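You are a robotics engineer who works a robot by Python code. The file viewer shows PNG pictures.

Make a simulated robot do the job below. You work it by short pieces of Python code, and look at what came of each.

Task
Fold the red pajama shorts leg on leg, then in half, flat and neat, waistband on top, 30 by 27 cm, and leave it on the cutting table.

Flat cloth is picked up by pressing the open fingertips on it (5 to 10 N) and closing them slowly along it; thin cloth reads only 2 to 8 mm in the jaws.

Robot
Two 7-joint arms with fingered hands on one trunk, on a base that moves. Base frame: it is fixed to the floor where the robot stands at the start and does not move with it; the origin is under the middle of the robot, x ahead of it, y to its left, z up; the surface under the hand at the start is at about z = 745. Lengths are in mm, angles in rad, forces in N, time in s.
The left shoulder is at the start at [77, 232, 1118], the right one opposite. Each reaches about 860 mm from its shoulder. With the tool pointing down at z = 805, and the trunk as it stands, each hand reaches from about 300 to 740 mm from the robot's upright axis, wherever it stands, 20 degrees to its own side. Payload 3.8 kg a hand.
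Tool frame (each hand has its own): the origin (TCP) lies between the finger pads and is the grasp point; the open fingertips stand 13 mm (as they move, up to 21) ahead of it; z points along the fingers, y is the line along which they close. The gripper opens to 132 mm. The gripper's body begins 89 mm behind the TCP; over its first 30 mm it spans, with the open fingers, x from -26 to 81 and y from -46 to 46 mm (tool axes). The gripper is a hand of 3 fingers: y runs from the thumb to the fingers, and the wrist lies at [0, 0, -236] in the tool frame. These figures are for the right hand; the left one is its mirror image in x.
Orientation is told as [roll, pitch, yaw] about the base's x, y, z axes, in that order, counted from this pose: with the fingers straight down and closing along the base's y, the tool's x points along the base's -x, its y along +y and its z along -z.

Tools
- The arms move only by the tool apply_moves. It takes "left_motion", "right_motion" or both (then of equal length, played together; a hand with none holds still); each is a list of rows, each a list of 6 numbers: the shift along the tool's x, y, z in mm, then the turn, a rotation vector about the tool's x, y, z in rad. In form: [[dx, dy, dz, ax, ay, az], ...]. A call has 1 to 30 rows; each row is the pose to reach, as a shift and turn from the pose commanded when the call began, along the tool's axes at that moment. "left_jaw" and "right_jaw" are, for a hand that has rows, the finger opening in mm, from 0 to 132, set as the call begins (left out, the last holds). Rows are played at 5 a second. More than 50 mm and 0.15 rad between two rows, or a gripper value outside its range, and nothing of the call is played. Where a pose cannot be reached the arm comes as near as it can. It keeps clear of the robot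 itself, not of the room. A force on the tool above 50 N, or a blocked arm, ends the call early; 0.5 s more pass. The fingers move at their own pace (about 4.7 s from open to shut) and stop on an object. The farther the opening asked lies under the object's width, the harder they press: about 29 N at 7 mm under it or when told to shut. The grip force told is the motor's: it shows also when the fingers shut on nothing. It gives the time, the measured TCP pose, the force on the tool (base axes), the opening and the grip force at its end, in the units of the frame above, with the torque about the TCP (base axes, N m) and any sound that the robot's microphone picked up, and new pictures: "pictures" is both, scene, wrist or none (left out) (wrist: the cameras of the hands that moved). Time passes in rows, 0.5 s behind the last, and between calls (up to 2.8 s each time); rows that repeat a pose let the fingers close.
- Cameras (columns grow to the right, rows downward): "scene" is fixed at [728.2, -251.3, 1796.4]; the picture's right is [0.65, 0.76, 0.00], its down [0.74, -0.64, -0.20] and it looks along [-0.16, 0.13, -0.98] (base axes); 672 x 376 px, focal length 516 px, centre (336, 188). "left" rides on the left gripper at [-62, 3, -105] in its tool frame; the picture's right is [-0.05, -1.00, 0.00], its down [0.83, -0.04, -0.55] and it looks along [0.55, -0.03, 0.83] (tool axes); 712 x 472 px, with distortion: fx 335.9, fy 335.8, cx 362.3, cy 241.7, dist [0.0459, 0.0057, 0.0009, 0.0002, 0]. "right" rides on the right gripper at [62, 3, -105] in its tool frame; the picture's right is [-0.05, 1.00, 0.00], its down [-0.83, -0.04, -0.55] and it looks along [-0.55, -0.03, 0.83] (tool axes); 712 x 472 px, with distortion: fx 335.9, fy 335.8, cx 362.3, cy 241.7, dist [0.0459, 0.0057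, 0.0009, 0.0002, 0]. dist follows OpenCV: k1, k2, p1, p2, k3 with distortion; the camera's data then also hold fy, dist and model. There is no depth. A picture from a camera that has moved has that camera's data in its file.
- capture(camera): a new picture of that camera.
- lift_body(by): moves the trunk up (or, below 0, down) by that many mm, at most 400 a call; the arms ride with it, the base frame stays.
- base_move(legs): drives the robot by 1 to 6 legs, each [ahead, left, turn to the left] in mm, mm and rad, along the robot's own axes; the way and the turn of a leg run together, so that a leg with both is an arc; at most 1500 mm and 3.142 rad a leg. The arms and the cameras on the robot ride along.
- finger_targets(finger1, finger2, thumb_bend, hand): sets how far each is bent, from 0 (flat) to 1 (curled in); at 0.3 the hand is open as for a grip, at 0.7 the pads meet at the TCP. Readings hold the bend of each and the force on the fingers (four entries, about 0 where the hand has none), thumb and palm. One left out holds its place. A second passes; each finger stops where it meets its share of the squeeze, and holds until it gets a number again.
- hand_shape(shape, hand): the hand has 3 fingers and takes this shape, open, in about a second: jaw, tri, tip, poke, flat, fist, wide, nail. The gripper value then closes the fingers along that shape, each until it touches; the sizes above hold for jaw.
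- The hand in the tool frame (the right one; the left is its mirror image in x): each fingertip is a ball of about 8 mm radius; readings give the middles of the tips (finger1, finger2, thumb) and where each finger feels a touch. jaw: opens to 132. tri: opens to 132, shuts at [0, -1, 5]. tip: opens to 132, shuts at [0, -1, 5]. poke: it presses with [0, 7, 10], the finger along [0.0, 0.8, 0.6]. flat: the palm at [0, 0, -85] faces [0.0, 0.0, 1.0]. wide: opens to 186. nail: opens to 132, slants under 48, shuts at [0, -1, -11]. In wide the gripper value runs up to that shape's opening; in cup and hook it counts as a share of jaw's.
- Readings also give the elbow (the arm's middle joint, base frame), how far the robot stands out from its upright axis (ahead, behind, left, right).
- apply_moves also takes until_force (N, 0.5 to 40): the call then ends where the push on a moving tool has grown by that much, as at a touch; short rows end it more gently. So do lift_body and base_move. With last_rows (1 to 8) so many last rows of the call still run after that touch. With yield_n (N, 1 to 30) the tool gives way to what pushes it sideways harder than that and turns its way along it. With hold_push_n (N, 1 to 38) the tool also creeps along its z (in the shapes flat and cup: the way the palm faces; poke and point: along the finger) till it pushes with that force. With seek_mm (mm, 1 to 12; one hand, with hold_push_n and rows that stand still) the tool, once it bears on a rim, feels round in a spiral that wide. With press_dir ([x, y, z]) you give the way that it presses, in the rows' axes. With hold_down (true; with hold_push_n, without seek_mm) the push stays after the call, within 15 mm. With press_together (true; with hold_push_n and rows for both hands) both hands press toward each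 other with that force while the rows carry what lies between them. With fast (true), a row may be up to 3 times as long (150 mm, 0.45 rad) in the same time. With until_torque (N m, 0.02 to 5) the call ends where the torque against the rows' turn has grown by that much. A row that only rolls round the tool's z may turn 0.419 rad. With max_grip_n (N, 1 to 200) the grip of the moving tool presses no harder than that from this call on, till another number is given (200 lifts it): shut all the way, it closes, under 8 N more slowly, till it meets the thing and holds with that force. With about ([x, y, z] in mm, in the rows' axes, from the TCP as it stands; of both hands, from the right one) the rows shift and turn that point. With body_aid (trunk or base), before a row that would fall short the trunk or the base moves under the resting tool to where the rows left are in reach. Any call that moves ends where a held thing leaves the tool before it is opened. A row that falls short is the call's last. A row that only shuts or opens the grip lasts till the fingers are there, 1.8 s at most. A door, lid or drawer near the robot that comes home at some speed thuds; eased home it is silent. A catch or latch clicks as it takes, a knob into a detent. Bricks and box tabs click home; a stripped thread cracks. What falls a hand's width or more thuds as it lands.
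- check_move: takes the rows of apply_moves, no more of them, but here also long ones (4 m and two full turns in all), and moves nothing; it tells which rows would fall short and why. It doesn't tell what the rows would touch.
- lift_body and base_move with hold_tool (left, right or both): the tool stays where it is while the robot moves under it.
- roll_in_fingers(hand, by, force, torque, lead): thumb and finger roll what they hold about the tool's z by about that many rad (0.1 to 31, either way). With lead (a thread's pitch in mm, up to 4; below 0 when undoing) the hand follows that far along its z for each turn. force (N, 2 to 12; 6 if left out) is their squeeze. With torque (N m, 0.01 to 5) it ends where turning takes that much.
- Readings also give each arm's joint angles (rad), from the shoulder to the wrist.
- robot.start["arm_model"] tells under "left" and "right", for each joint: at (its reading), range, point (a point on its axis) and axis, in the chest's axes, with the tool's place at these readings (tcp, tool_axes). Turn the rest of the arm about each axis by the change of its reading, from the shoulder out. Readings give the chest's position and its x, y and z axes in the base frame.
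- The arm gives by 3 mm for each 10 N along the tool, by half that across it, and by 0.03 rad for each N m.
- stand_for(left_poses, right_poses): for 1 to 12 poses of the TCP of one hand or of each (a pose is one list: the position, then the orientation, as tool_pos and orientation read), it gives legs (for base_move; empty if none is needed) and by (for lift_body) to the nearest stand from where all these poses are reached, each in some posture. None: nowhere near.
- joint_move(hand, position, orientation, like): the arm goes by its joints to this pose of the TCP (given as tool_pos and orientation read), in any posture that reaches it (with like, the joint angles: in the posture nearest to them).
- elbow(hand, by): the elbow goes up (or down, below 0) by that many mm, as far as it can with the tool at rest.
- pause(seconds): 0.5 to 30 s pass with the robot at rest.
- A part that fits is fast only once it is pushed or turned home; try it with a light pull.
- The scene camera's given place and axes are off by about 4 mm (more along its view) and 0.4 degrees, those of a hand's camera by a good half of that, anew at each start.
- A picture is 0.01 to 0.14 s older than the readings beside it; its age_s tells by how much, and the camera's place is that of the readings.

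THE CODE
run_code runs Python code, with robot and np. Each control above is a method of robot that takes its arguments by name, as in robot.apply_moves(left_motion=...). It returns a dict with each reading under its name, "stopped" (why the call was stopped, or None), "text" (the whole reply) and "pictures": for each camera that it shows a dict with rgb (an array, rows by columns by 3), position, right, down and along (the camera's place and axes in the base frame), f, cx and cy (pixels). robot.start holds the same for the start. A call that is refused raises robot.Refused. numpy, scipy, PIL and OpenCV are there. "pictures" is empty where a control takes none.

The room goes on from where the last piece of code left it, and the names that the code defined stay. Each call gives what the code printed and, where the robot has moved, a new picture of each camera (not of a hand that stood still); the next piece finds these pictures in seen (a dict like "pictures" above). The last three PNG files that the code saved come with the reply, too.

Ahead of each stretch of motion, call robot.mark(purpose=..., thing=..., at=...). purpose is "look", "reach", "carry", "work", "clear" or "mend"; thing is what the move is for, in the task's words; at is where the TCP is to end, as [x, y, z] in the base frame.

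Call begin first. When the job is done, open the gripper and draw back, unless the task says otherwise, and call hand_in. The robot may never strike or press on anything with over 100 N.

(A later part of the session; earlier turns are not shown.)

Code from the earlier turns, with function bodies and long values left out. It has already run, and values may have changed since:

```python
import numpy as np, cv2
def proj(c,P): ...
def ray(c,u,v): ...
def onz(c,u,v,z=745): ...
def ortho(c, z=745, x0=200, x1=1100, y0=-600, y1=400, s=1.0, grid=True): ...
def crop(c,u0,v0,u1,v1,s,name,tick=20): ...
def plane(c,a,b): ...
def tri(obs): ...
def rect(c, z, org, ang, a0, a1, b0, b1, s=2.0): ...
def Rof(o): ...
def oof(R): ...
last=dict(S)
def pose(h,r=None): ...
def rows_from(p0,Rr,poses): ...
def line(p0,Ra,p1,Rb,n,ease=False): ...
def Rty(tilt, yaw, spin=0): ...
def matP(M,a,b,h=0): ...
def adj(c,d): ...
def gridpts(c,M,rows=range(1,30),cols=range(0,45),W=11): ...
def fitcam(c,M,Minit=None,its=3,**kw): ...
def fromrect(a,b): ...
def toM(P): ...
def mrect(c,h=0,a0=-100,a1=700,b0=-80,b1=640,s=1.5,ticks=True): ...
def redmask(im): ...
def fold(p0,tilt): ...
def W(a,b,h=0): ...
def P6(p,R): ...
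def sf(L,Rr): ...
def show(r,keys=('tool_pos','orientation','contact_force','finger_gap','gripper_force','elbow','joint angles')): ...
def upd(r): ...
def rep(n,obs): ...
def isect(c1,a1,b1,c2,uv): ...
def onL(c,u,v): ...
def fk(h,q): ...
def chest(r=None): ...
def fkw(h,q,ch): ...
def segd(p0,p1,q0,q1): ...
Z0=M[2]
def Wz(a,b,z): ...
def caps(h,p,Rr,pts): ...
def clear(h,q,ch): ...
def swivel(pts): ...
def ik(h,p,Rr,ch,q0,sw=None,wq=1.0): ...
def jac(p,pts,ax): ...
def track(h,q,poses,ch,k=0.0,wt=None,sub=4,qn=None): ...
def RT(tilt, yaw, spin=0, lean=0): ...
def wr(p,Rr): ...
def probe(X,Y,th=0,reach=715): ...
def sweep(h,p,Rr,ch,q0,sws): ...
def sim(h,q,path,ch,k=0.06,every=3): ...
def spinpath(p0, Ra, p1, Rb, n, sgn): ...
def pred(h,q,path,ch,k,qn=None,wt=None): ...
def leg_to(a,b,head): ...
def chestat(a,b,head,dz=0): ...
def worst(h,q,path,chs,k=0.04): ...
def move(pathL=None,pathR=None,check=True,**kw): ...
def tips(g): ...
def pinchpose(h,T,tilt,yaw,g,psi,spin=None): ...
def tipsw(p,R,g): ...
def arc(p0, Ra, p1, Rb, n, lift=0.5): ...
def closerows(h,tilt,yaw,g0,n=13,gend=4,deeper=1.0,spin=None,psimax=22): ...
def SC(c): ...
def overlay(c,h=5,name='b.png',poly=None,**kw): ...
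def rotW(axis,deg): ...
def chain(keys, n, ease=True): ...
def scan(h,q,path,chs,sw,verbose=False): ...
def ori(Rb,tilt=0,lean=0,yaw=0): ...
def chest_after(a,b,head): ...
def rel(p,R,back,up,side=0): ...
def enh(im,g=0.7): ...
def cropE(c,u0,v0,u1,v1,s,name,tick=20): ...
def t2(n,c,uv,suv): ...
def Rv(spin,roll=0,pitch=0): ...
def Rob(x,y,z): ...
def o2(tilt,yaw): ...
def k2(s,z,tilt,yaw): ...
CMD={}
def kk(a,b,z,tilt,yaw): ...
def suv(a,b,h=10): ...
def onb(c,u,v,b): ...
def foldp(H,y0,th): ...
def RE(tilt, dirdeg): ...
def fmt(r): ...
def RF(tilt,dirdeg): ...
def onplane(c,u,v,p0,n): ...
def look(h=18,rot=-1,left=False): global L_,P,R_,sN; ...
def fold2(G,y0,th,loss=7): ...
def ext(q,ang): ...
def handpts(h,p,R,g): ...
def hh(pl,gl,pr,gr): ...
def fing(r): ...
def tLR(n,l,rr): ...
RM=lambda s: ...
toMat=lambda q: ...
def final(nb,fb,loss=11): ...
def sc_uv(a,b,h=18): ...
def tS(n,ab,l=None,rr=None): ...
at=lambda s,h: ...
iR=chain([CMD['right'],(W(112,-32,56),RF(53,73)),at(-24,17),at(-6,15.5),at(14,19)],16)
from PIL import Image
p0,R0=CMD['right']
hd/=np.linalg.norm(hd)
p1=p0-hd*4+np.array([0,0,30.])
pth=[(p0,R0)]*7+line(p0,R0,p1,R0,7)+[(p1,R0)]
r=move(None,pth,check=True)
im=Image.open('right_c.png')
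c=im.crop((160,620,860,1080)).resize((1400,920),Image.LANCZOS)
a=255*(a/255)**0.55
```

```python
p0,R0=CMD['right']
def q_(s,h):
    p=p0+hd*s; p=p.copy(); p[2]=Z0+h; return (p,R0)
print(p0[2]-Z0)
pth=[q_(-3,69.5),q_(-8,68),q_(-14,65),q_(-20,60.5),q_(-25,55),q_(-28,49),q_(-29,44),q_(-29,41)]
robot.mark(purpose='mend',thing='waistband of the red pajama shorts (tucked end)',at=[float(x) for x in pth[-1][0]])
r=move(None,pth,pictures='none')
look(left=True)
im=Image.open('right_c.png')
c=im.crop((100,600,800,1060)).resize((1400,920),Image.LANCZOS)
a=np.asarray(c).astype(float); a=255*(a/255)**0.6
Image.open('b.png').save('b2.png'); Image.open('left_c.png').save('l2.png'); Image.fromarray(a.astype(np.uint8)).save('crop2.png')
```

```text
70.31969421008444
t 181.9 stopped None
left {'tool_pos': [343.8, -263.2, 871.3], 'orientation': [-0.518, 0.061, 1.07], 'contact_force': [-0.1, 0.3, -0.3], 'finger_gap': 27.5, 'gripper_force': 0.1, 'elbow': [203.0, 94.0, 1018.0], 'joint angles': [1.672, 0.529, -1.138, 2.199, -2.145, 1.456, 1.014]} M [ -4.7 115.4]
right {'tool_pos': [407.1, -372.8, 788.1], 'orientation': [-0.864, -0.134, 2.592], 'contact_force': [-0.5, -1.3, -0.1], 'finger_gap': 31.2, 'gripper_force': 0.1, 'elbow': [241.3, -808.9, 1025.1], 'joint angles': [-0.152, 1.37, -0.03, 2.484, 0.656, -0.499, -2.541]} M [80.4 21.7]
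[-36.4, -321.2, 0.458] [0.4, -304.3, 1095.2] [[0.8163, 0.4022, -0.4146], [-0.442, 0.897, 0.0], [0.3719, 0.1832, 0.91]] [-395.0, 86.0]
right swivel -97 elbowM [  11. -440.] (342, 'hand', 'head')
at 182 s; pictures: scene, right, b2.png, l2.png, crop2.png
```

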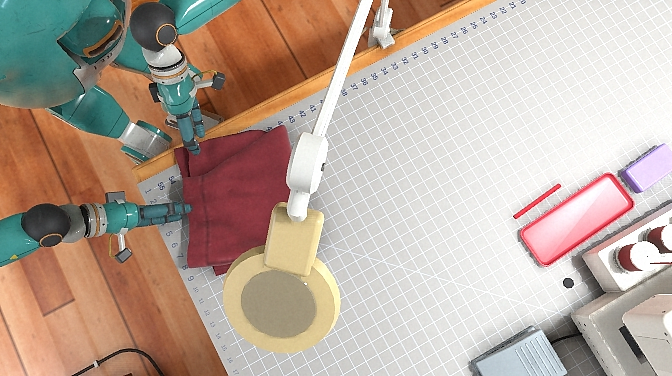

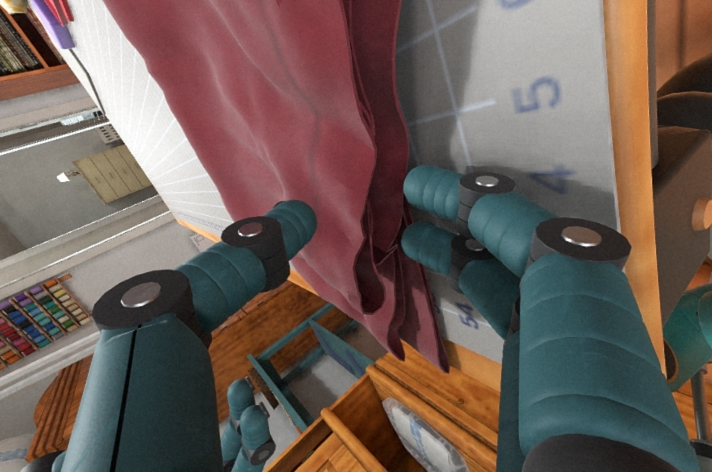

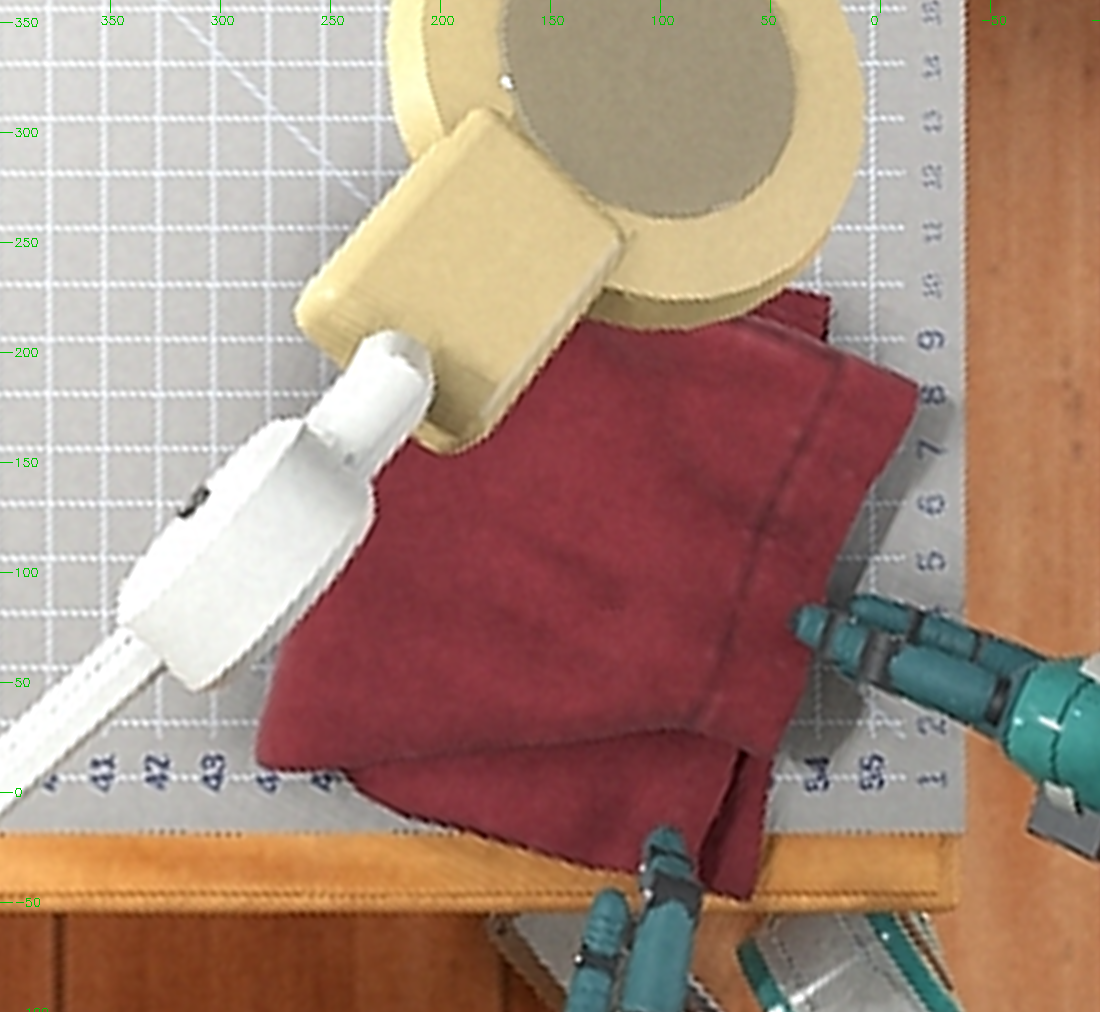

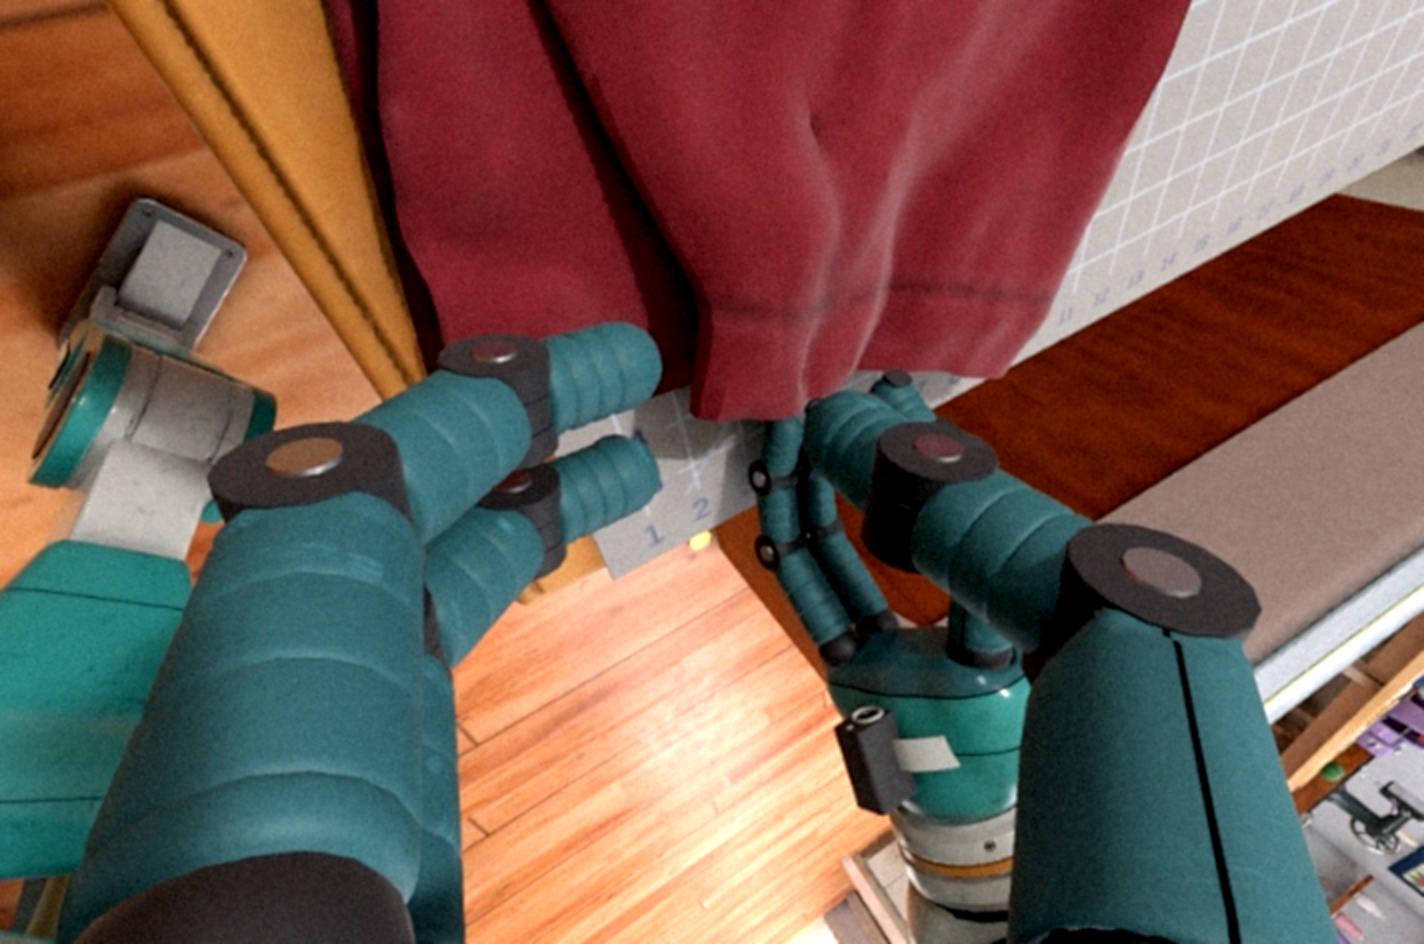

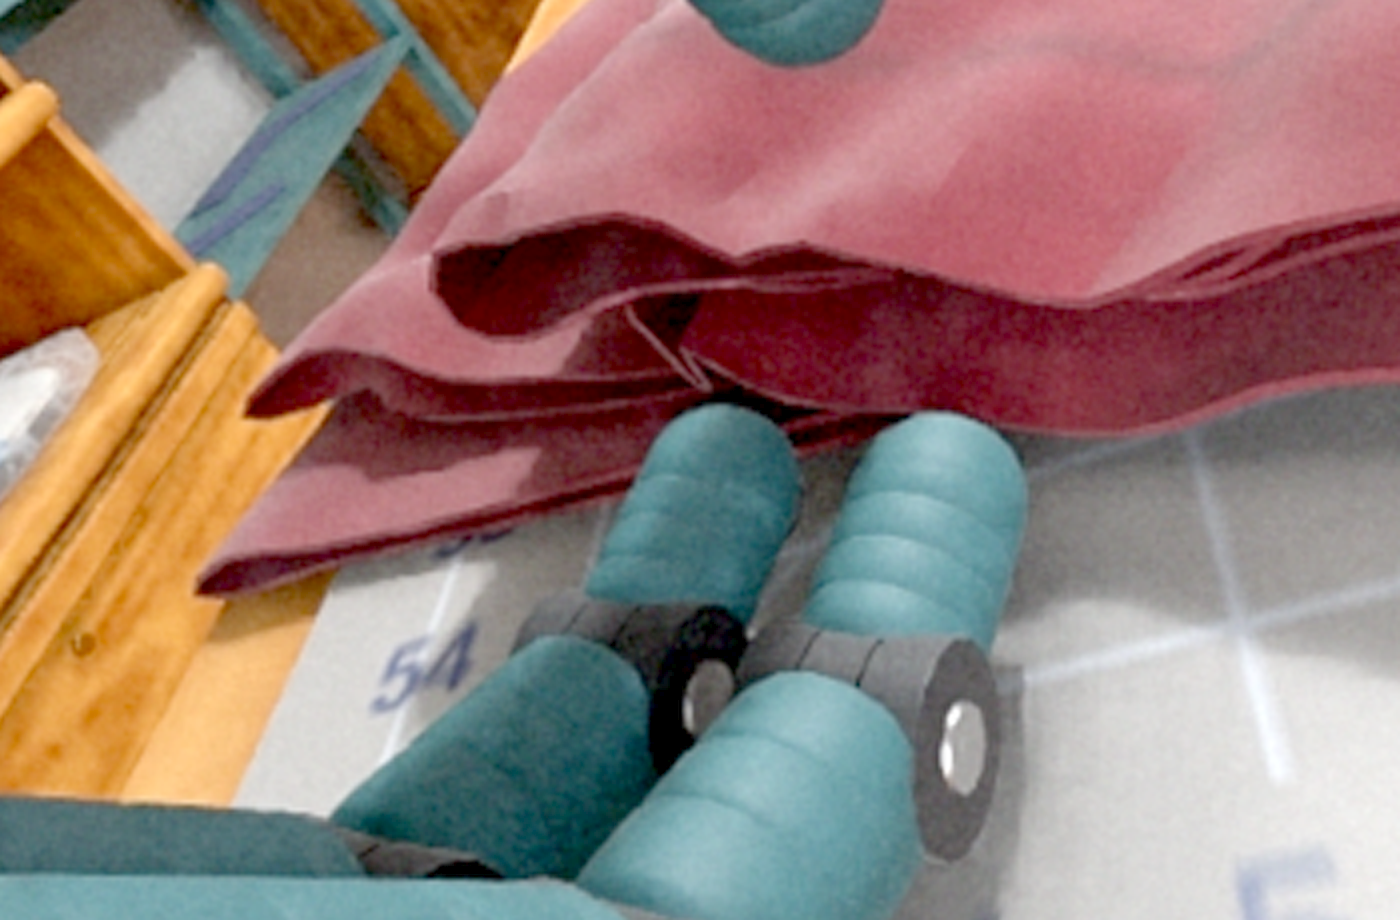

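```python
pth=[q_(-25,38.5),q_(-19,37.3),q_(-12,37.3),q_(-5,38.3),q_(1,39.8),q_(4,40.5)]
robot.mark(purpose='mend',thing='waistband of the red pajama shorts (tucked end)',at=[float(x) for x in pth[-1][0]])
r=move(None,pth,pictures='none')
pth2=[q_(5,40.3),q_(6,39.5),q_(6.5,38.5),q_(6.5,37.5),q_(6,37),q_(6,37),q_(6,37),q_(6,37)]
r=move(None,pth2,right_jaw=0,pictures='none')
fing(r)
def lk(box=(100,600,800,1060)):
    look(left=True)
    im=Image.open('right_c.png')
    c=im.crop(box); c=c.resize((c.size[0]*2,c.size[1]*2),Image.LANCZOS)
    a=np.asarray(c).astype(float); a=255*(a/255)**0.6
    Image.open('b.png').save('b2.png'); Image.open('left_c.png').save('l2.png'); Image.fromarray(a.astype(np.uint8)).save('crop2.png')
lk()
```

```text
t 183.4 stopped None
left {'tool_pos': [343.7, -263.3, 871.2], 'orientation': [-0.518, 0.061, 1.07], 'contact_force': [-0.3, 0.3, -0.4], 'finger_gap': 27.5, 'gripper_force': 0.1, 'elbow': [203.0, 94.0, 1018.0], 'joint angles': [1.674, 0.529, -1.138, 2.199, -2.145, 1.456, 1.014]} M [ -4.8 115.3]
right {'tool_pos': [421.3, -343.2, 787.3], 'orientation': [-0.862, -0.136, 2.592], 'contact_force': [-0.7, -1.6, -0.4], 'finger_gap': 31.2, 'gripper_force': 0.0, 'elbow': [267.2, -790.0, 995.0], 'joint angles': [0.075, 1.325, -0.176, 2.457, 0.661, -0.607, -2.524]} M [88.  53.7]
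[-36.4, -321.2, 0.458] [0.4, -304.3, 1095.1] [[0.8162, 0.4022, -0.4148], [-0.442, 0.897, 0.0], [0.3721, 0.1833, 0.9099]] [-395.0, 86.0]
right swivel -90 elbowM [  32. -416.] (324, 'hand', 'head')
t 185.5 stopped None
left {'tool_pos': [343.6, -263.2, 871.2], 'orientation': [-0.518, 0.061, 1.07], 'contact_force': [-0.2, 0.3, -0.3], 'finger_gap': 27.5, 'gripper_force': 0.1, 'elbow': [203.0, 94.0, 1018.0], 'joint angles': [1.674, 0.529, -1.138, 2.199, -2.145, 1.456, 1.014]} M [ -4.9 115.4]
right {'tool_pos': [422.2, -340.8, 783.6], 'orientation': [-0.864, -0.136, 2.592], 'contact_force': [-0.7, -1.6, -0.2], 'finger_gap': 0.0, 'gripper_force': 29.3, 'elbow': [267.0, -788.1, 991.0], 'joint angles': [0.091, 1.312, -0.195, 2.449, 0.654, -0.611, -2.529]} M [88.3 56.2]
[-36.4, -321.2, 0.458] [0.4, -304.3, 1095.2] [[0.8162, 0.4022, -0.4147], [-0.442, 0.897, 0.0], [0.372, 0.1833, 0.91]] [-395.0, 86.0]
right swivel -89 elbowM [  31. -414.] (325, 'hand', 'head')
{'left_contact_force': [-0.2, 0.3, -0.3], 'left_mean force': [-0.19, 0.27, -0.33], 'left_finger_gap': 27.5, 'left_gripper_force': 0.1, 'left_bend': [0.62, 0.62, 0.61], 'left_finger forces': [0.0, 0.1, 0.0, 0.0, 0.0, 0.0], 'left_fingertips': [[-11.7, 21.3, 5.5], [12.0, 20.6, 5.0], [0.3, -23.1, 3.5]]}
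at 186 s; pictures: scene, right, b2.png, l2.png, crop2.png
```

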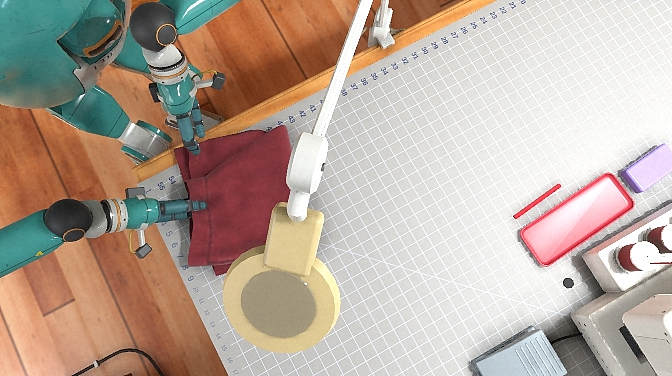

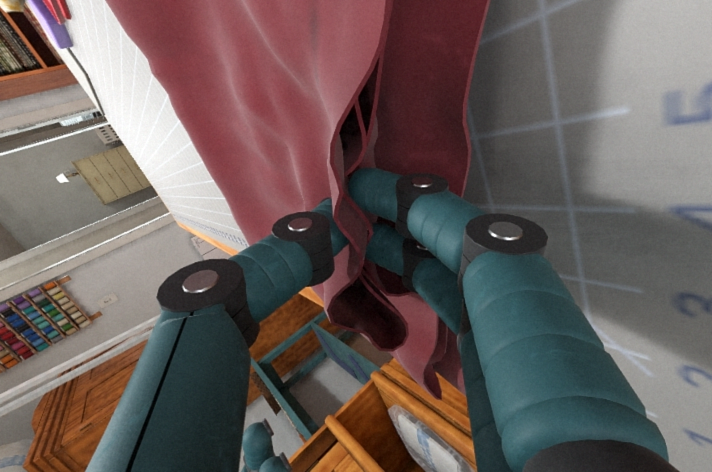

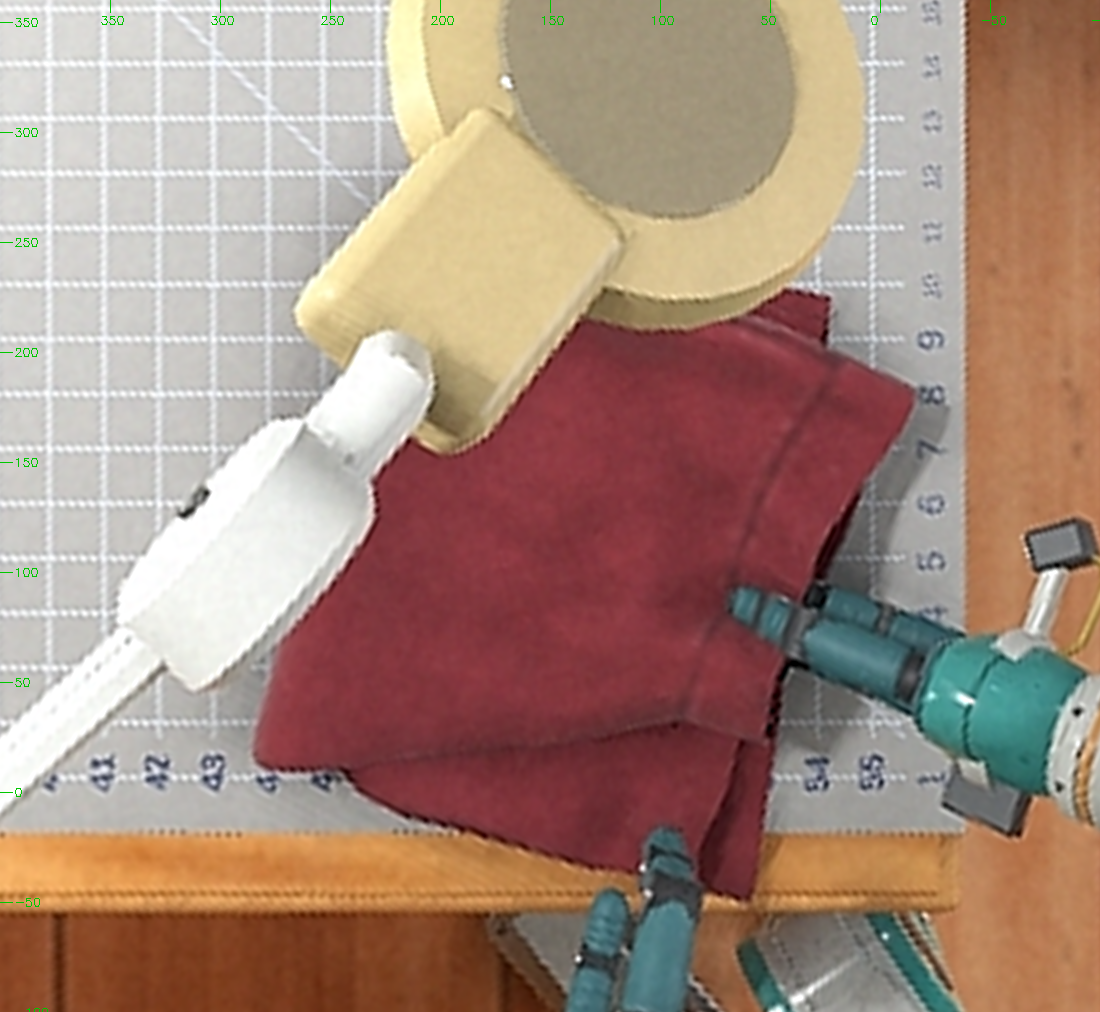

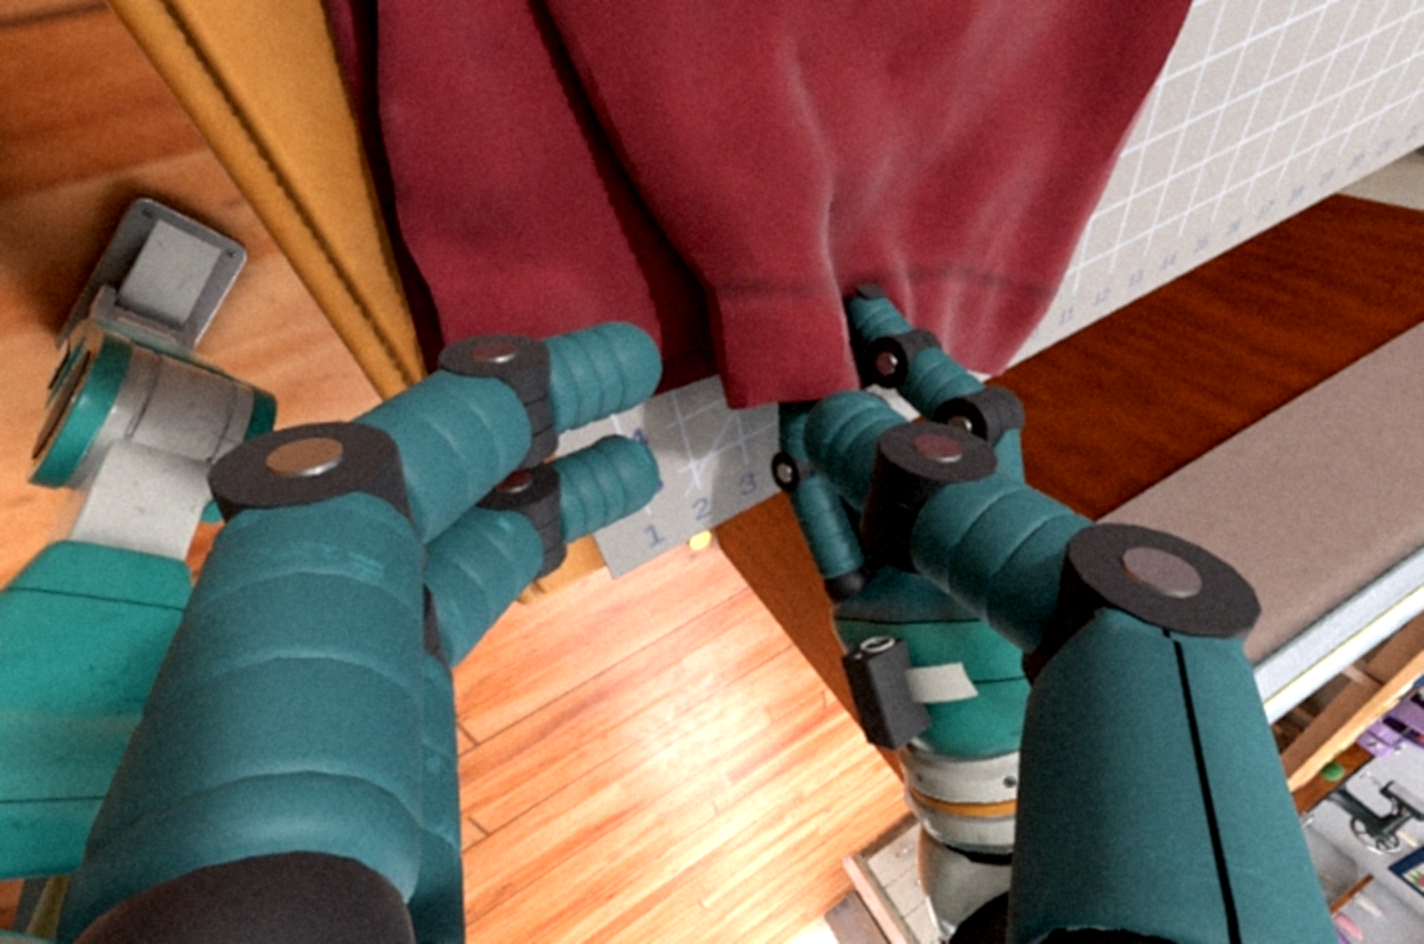

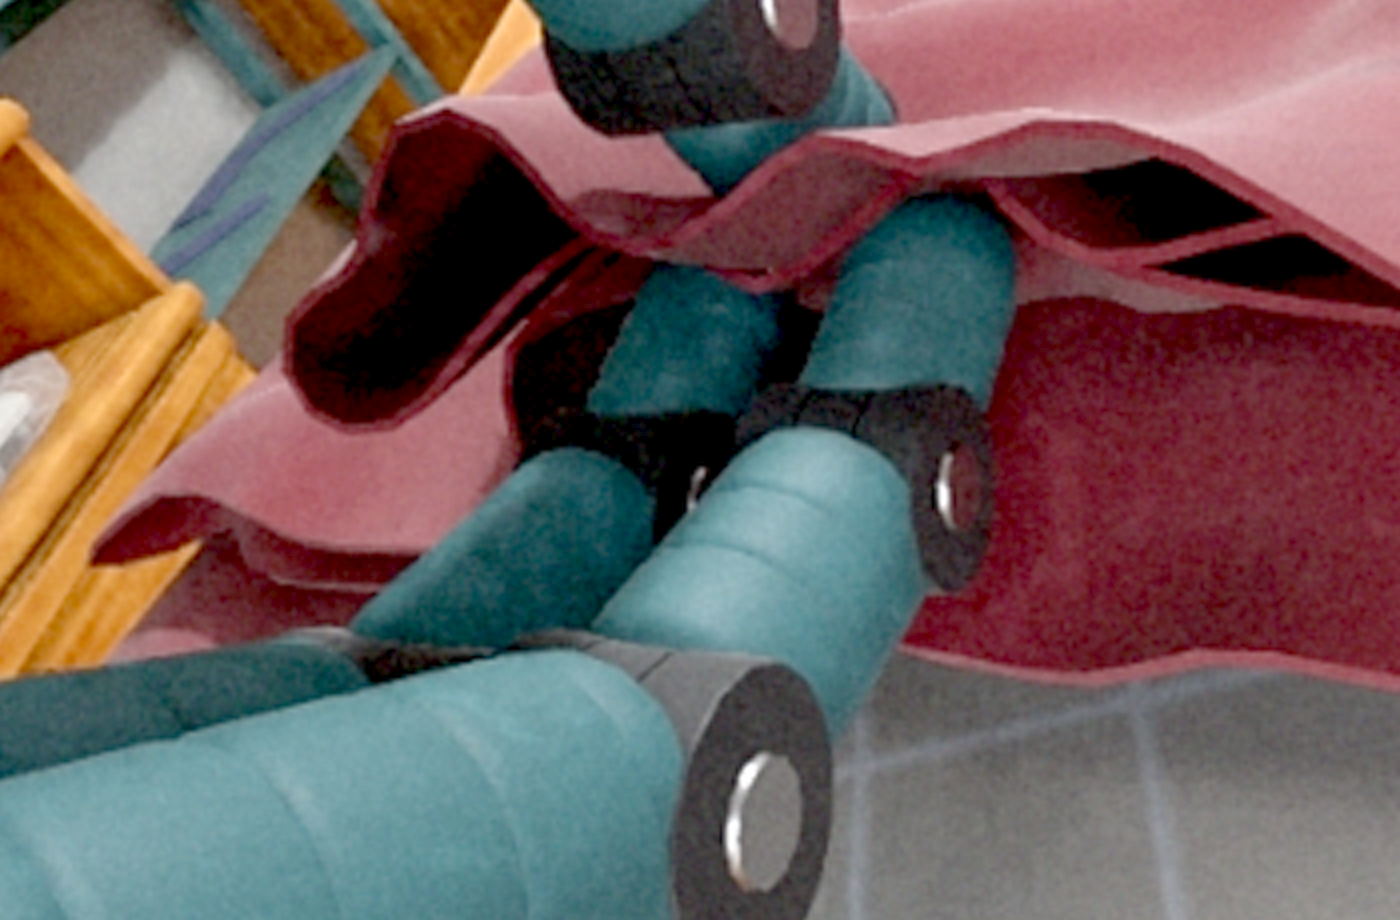

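```python
lat=np.array([-hd[1],hd[0],0.])
def q3(s,l,h):
    p=p0+hd*s+lat*l; p=p.copy(); p[2]=Z0+h; return (p,R0)
pth=[q3(5.5,0.5,39.5),q3(4,1.5,45),q3(2,3,52),q3(0,5,59),q3(-1.5,7,65),q3(-2,8,68),q3(-2,8,69)]
robot.mark(purpose='mend',thing='waistband of the red pajama shorts (tucked end)',at=[float(x) for x in pth[-1][0]])
r=move(None,pth,pictures='none')
lk((100,620,800,1120))
```

```text
right hand would fall short: row 5, 6, 7 (row 5: joint 4 at its end (1 is at the shoulder); short by 5.0 mm and 0.0 rad; another posture of the arm reaches the last pose; with body_aid the robot looks for a place from which the rows are in reach)
right fingertips at the last pose, as now bent (base frame): [[422.0, -349.0, 807.0], [401.0, -337.0, 809.0], [416.0, -337.0, 818.0]]
at 186 s; pictures: scene, b2.png, l2.png, crop2.png
```

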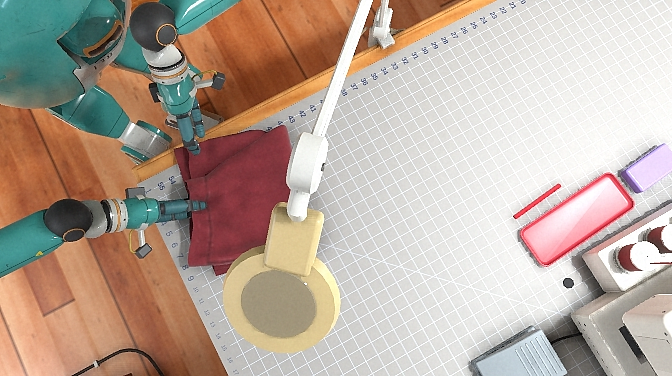

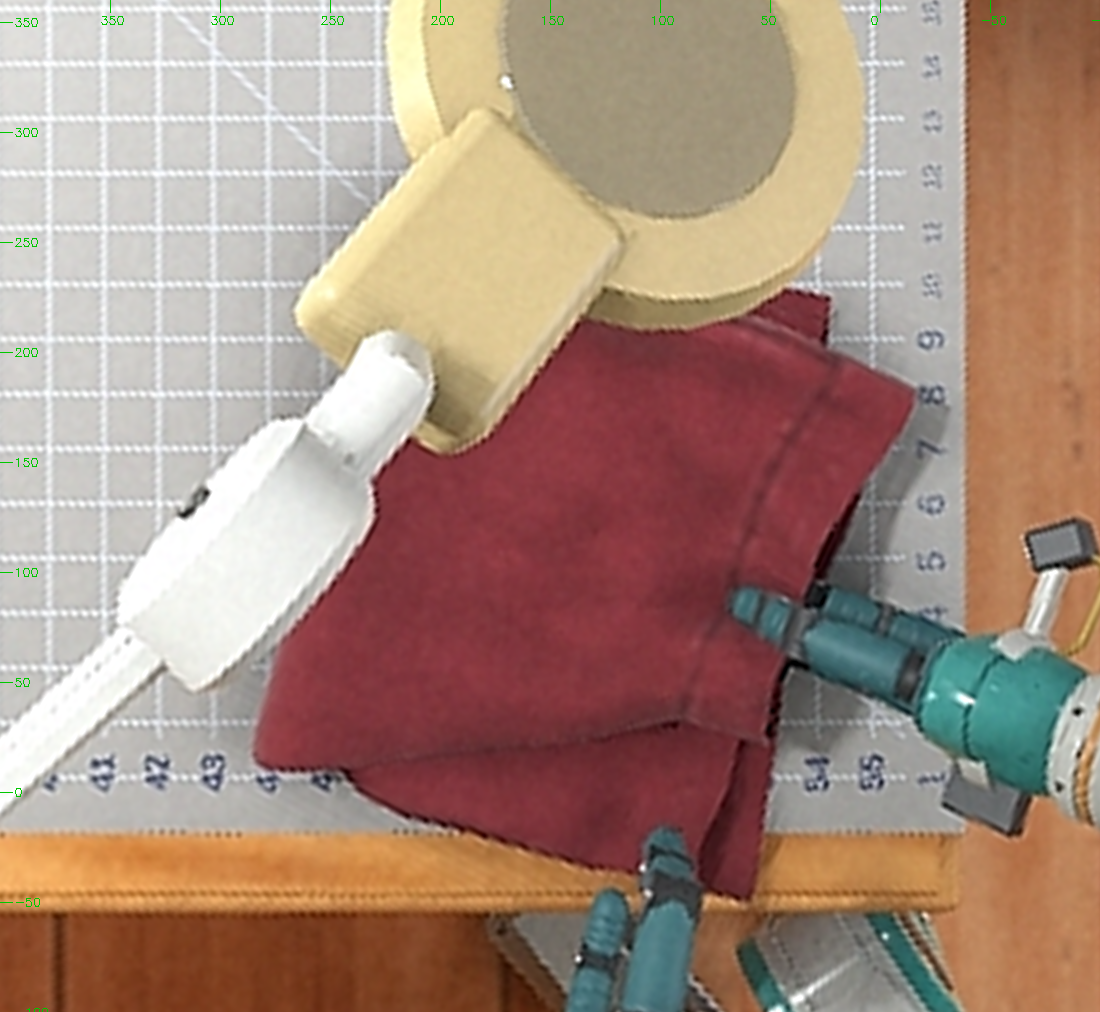

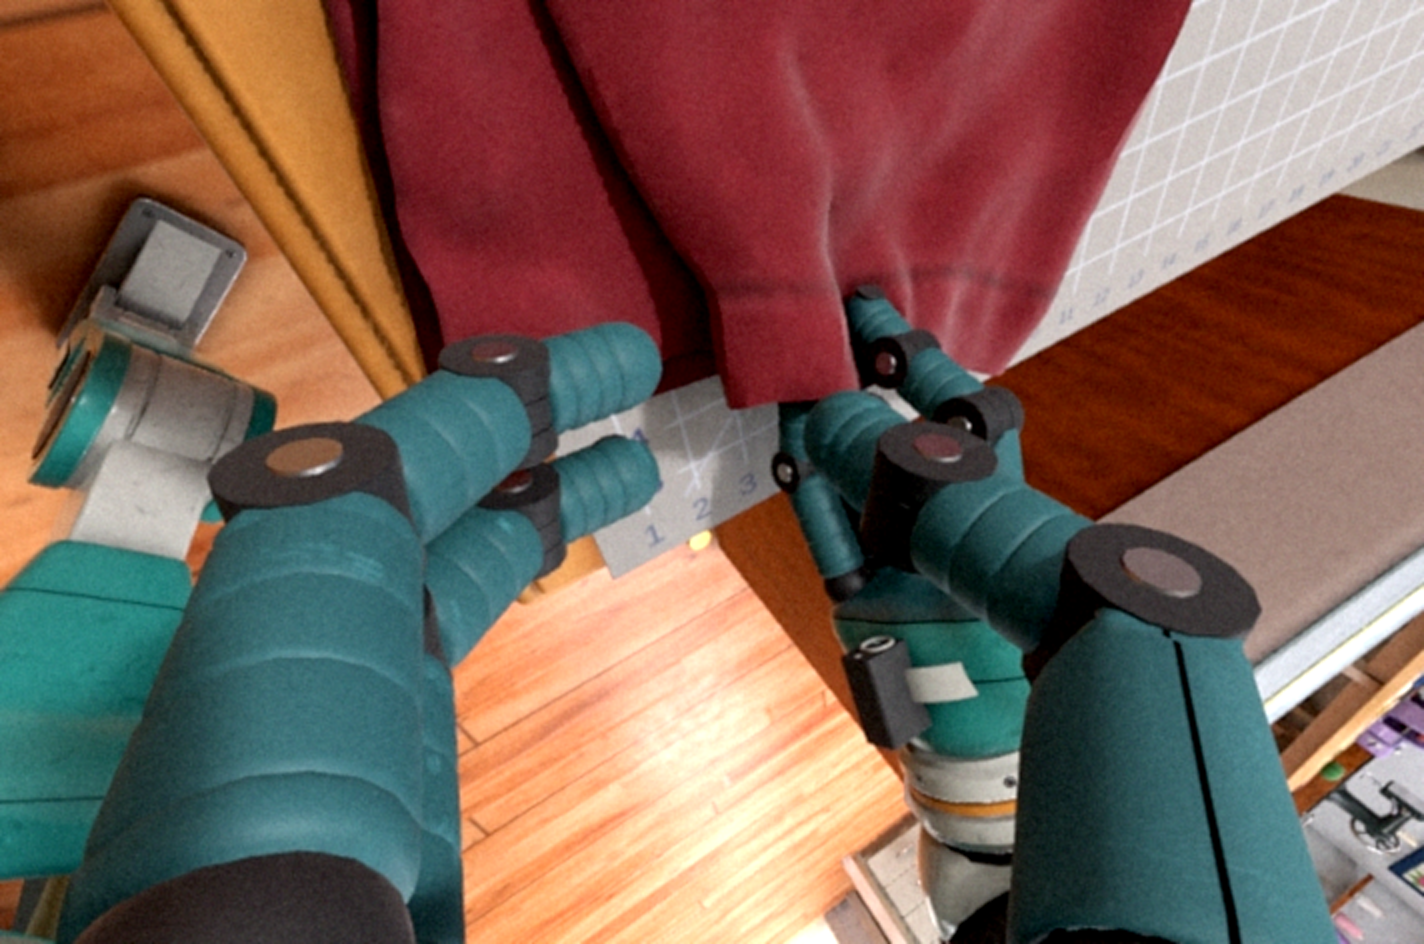

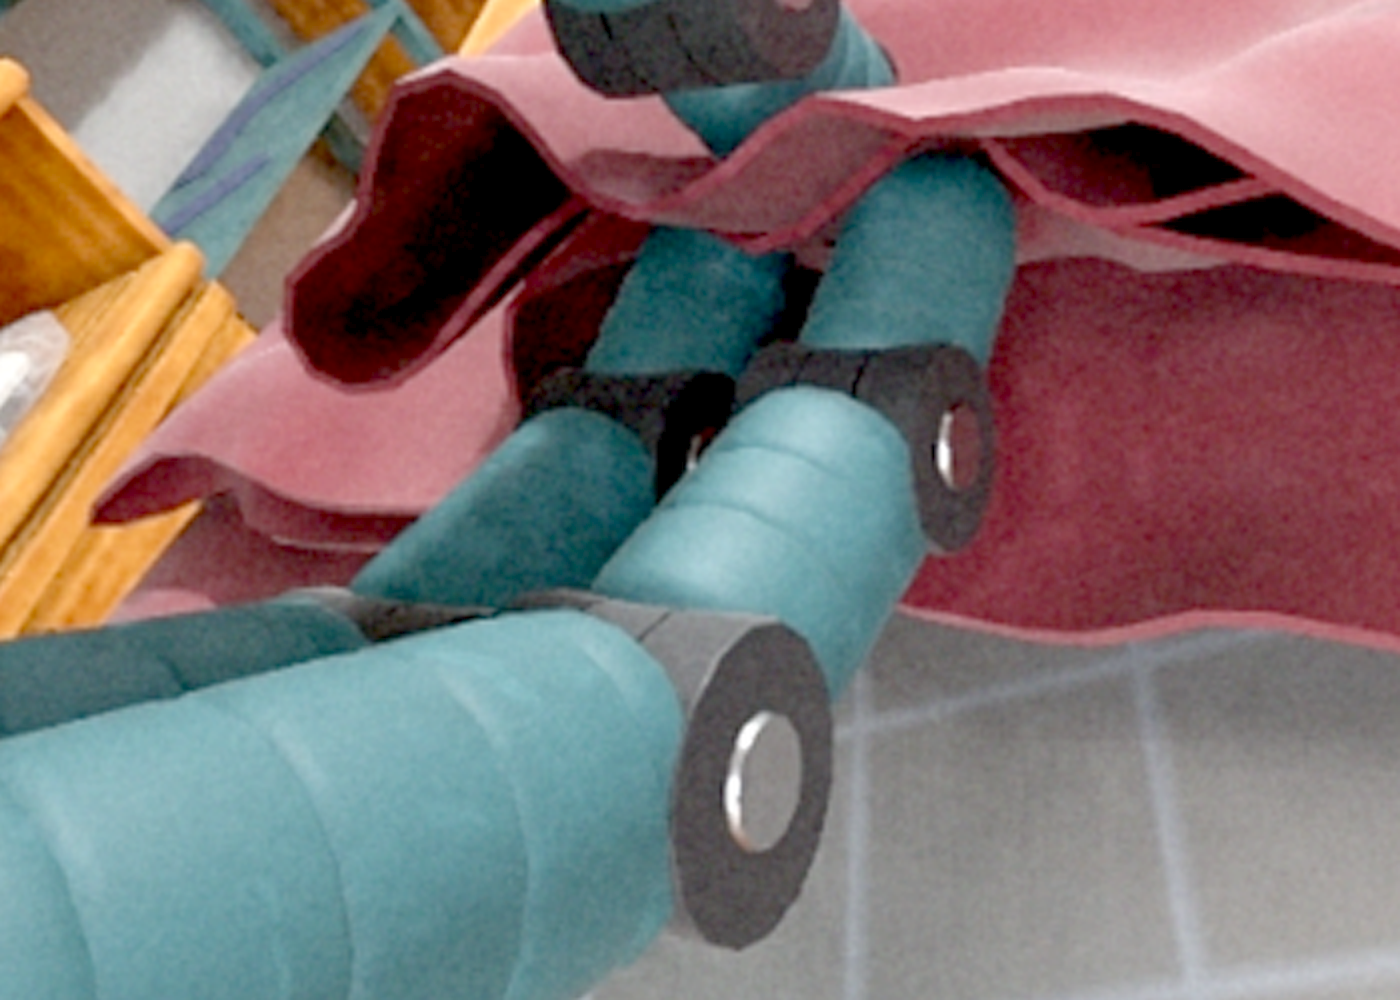

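```python
from scipy.spatial.transform import Rotation as Rot_
def q5(s,l,h,dt=0,dy=0,dr=0):
    p,_=q3(s,l,h)
    # dt: flatter; dy: heading; dr: near side up
    R=Rot_.from_rotvec(np.array([0,0,1.])*np.radians(dy)).as_matrix()@Rot_.from_rotvec(hd*np.radians(dr)).as_matrix()@Rot_.from_rotvec(-lat*np.radians(dt)).as_matrix()@R0
    return (p,R)
print(np.round(q5(0,0,60,10)[1][:,2],2), np.round(R0[:,2],2), np.round((Rot_.from_rotvec(hd*0.1).as_matrix()@lat),2))
pth=[q5(5.5,0.5,39.5,0.7,0.2),q5(4,1.5,45,2.5,0.7),q5(2,3,52,4.7,1.4),q5(0,5,59,7,2.1),q5(-1.5,7,65,8.8,2.7),q5(-2,8,68,9.7,3),q5(-2,8,69,10,3)]
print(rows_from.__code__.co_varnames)
def dry(h,path):
    p,R=CMD[h]
    rows=[list(map(float,R.T@(q-p)))+list(map(float,Rot_.from_matrix(R.T@Q).as_rotvec())) for q,Q in path]
    print(robot.check_move(**{h+'_motion':rows})['text'])
dry('right',pth)
```

```text
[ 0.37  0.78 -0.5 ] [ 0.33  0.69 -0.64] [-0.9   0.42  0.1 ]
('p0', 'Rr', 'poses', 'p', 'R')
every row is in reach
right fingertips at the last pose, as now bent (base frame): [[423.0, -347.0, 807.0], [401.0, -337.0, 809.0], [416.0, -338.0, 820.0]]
at 186 s; pictures: scene
```

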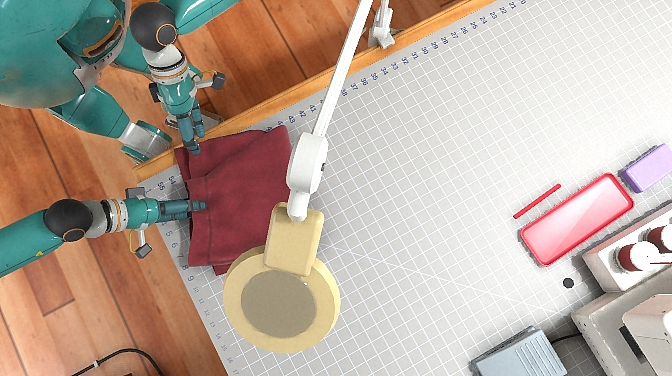

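```python
robot.mark(purpose='mend',thing='waistband of the red pajama shorts (tucked end)',at=[float(x) for x in pth[-1][0]])
r=move(None,pth,pictures='none')
lk((100,620,800,1120))
```

```text
t 187.3 stopped None
left {'tool_pos': [343.7, -263.1, 871.1], 'orientation': [-0.518, 0.061, 1.07], 'contact_force': [-0.3, 0.2, -0.4], 'finger_gap': 27.5, 'gripper_force': 0.0, 'elbow': [203.0, 94.0, 1018.0], 'joint angles': [1.672, 0.529, -1.138, 2.199, -2.143, 1.456, 1.014]} M [ -4.8 115.5]
right {'tool_pos': [411.7, -344.7, 815.4], 'orientation': [-1.04, -0.147, 2.663], 'contact_force': [-0.4, -1.0, -0.7], 'finger_gap': 0.0, 'gripper_force': 28.9, 'elbow': [237.9, -807.1, 1010.0], 'joint angles': [-0.119, 1.326, -0.054, 2.466, 0.604, -0.349, -2.557]} M [78.9 50.2]
[-36.4, -321.2, 0.458] [0.5, -304.3, 1095.1] [[0.8162, 0.4022, -0.4148], [-0.442, 0.897, 0.0], [0.3721, 0.1834, 0.9099]] [-395.0, 86.0]
right swivel -94 elbowM [   7. -439.] (328, 'hand', 'head')
at 187 s; pictures: scene, right, b2.png, l2.png, crop2.png
```

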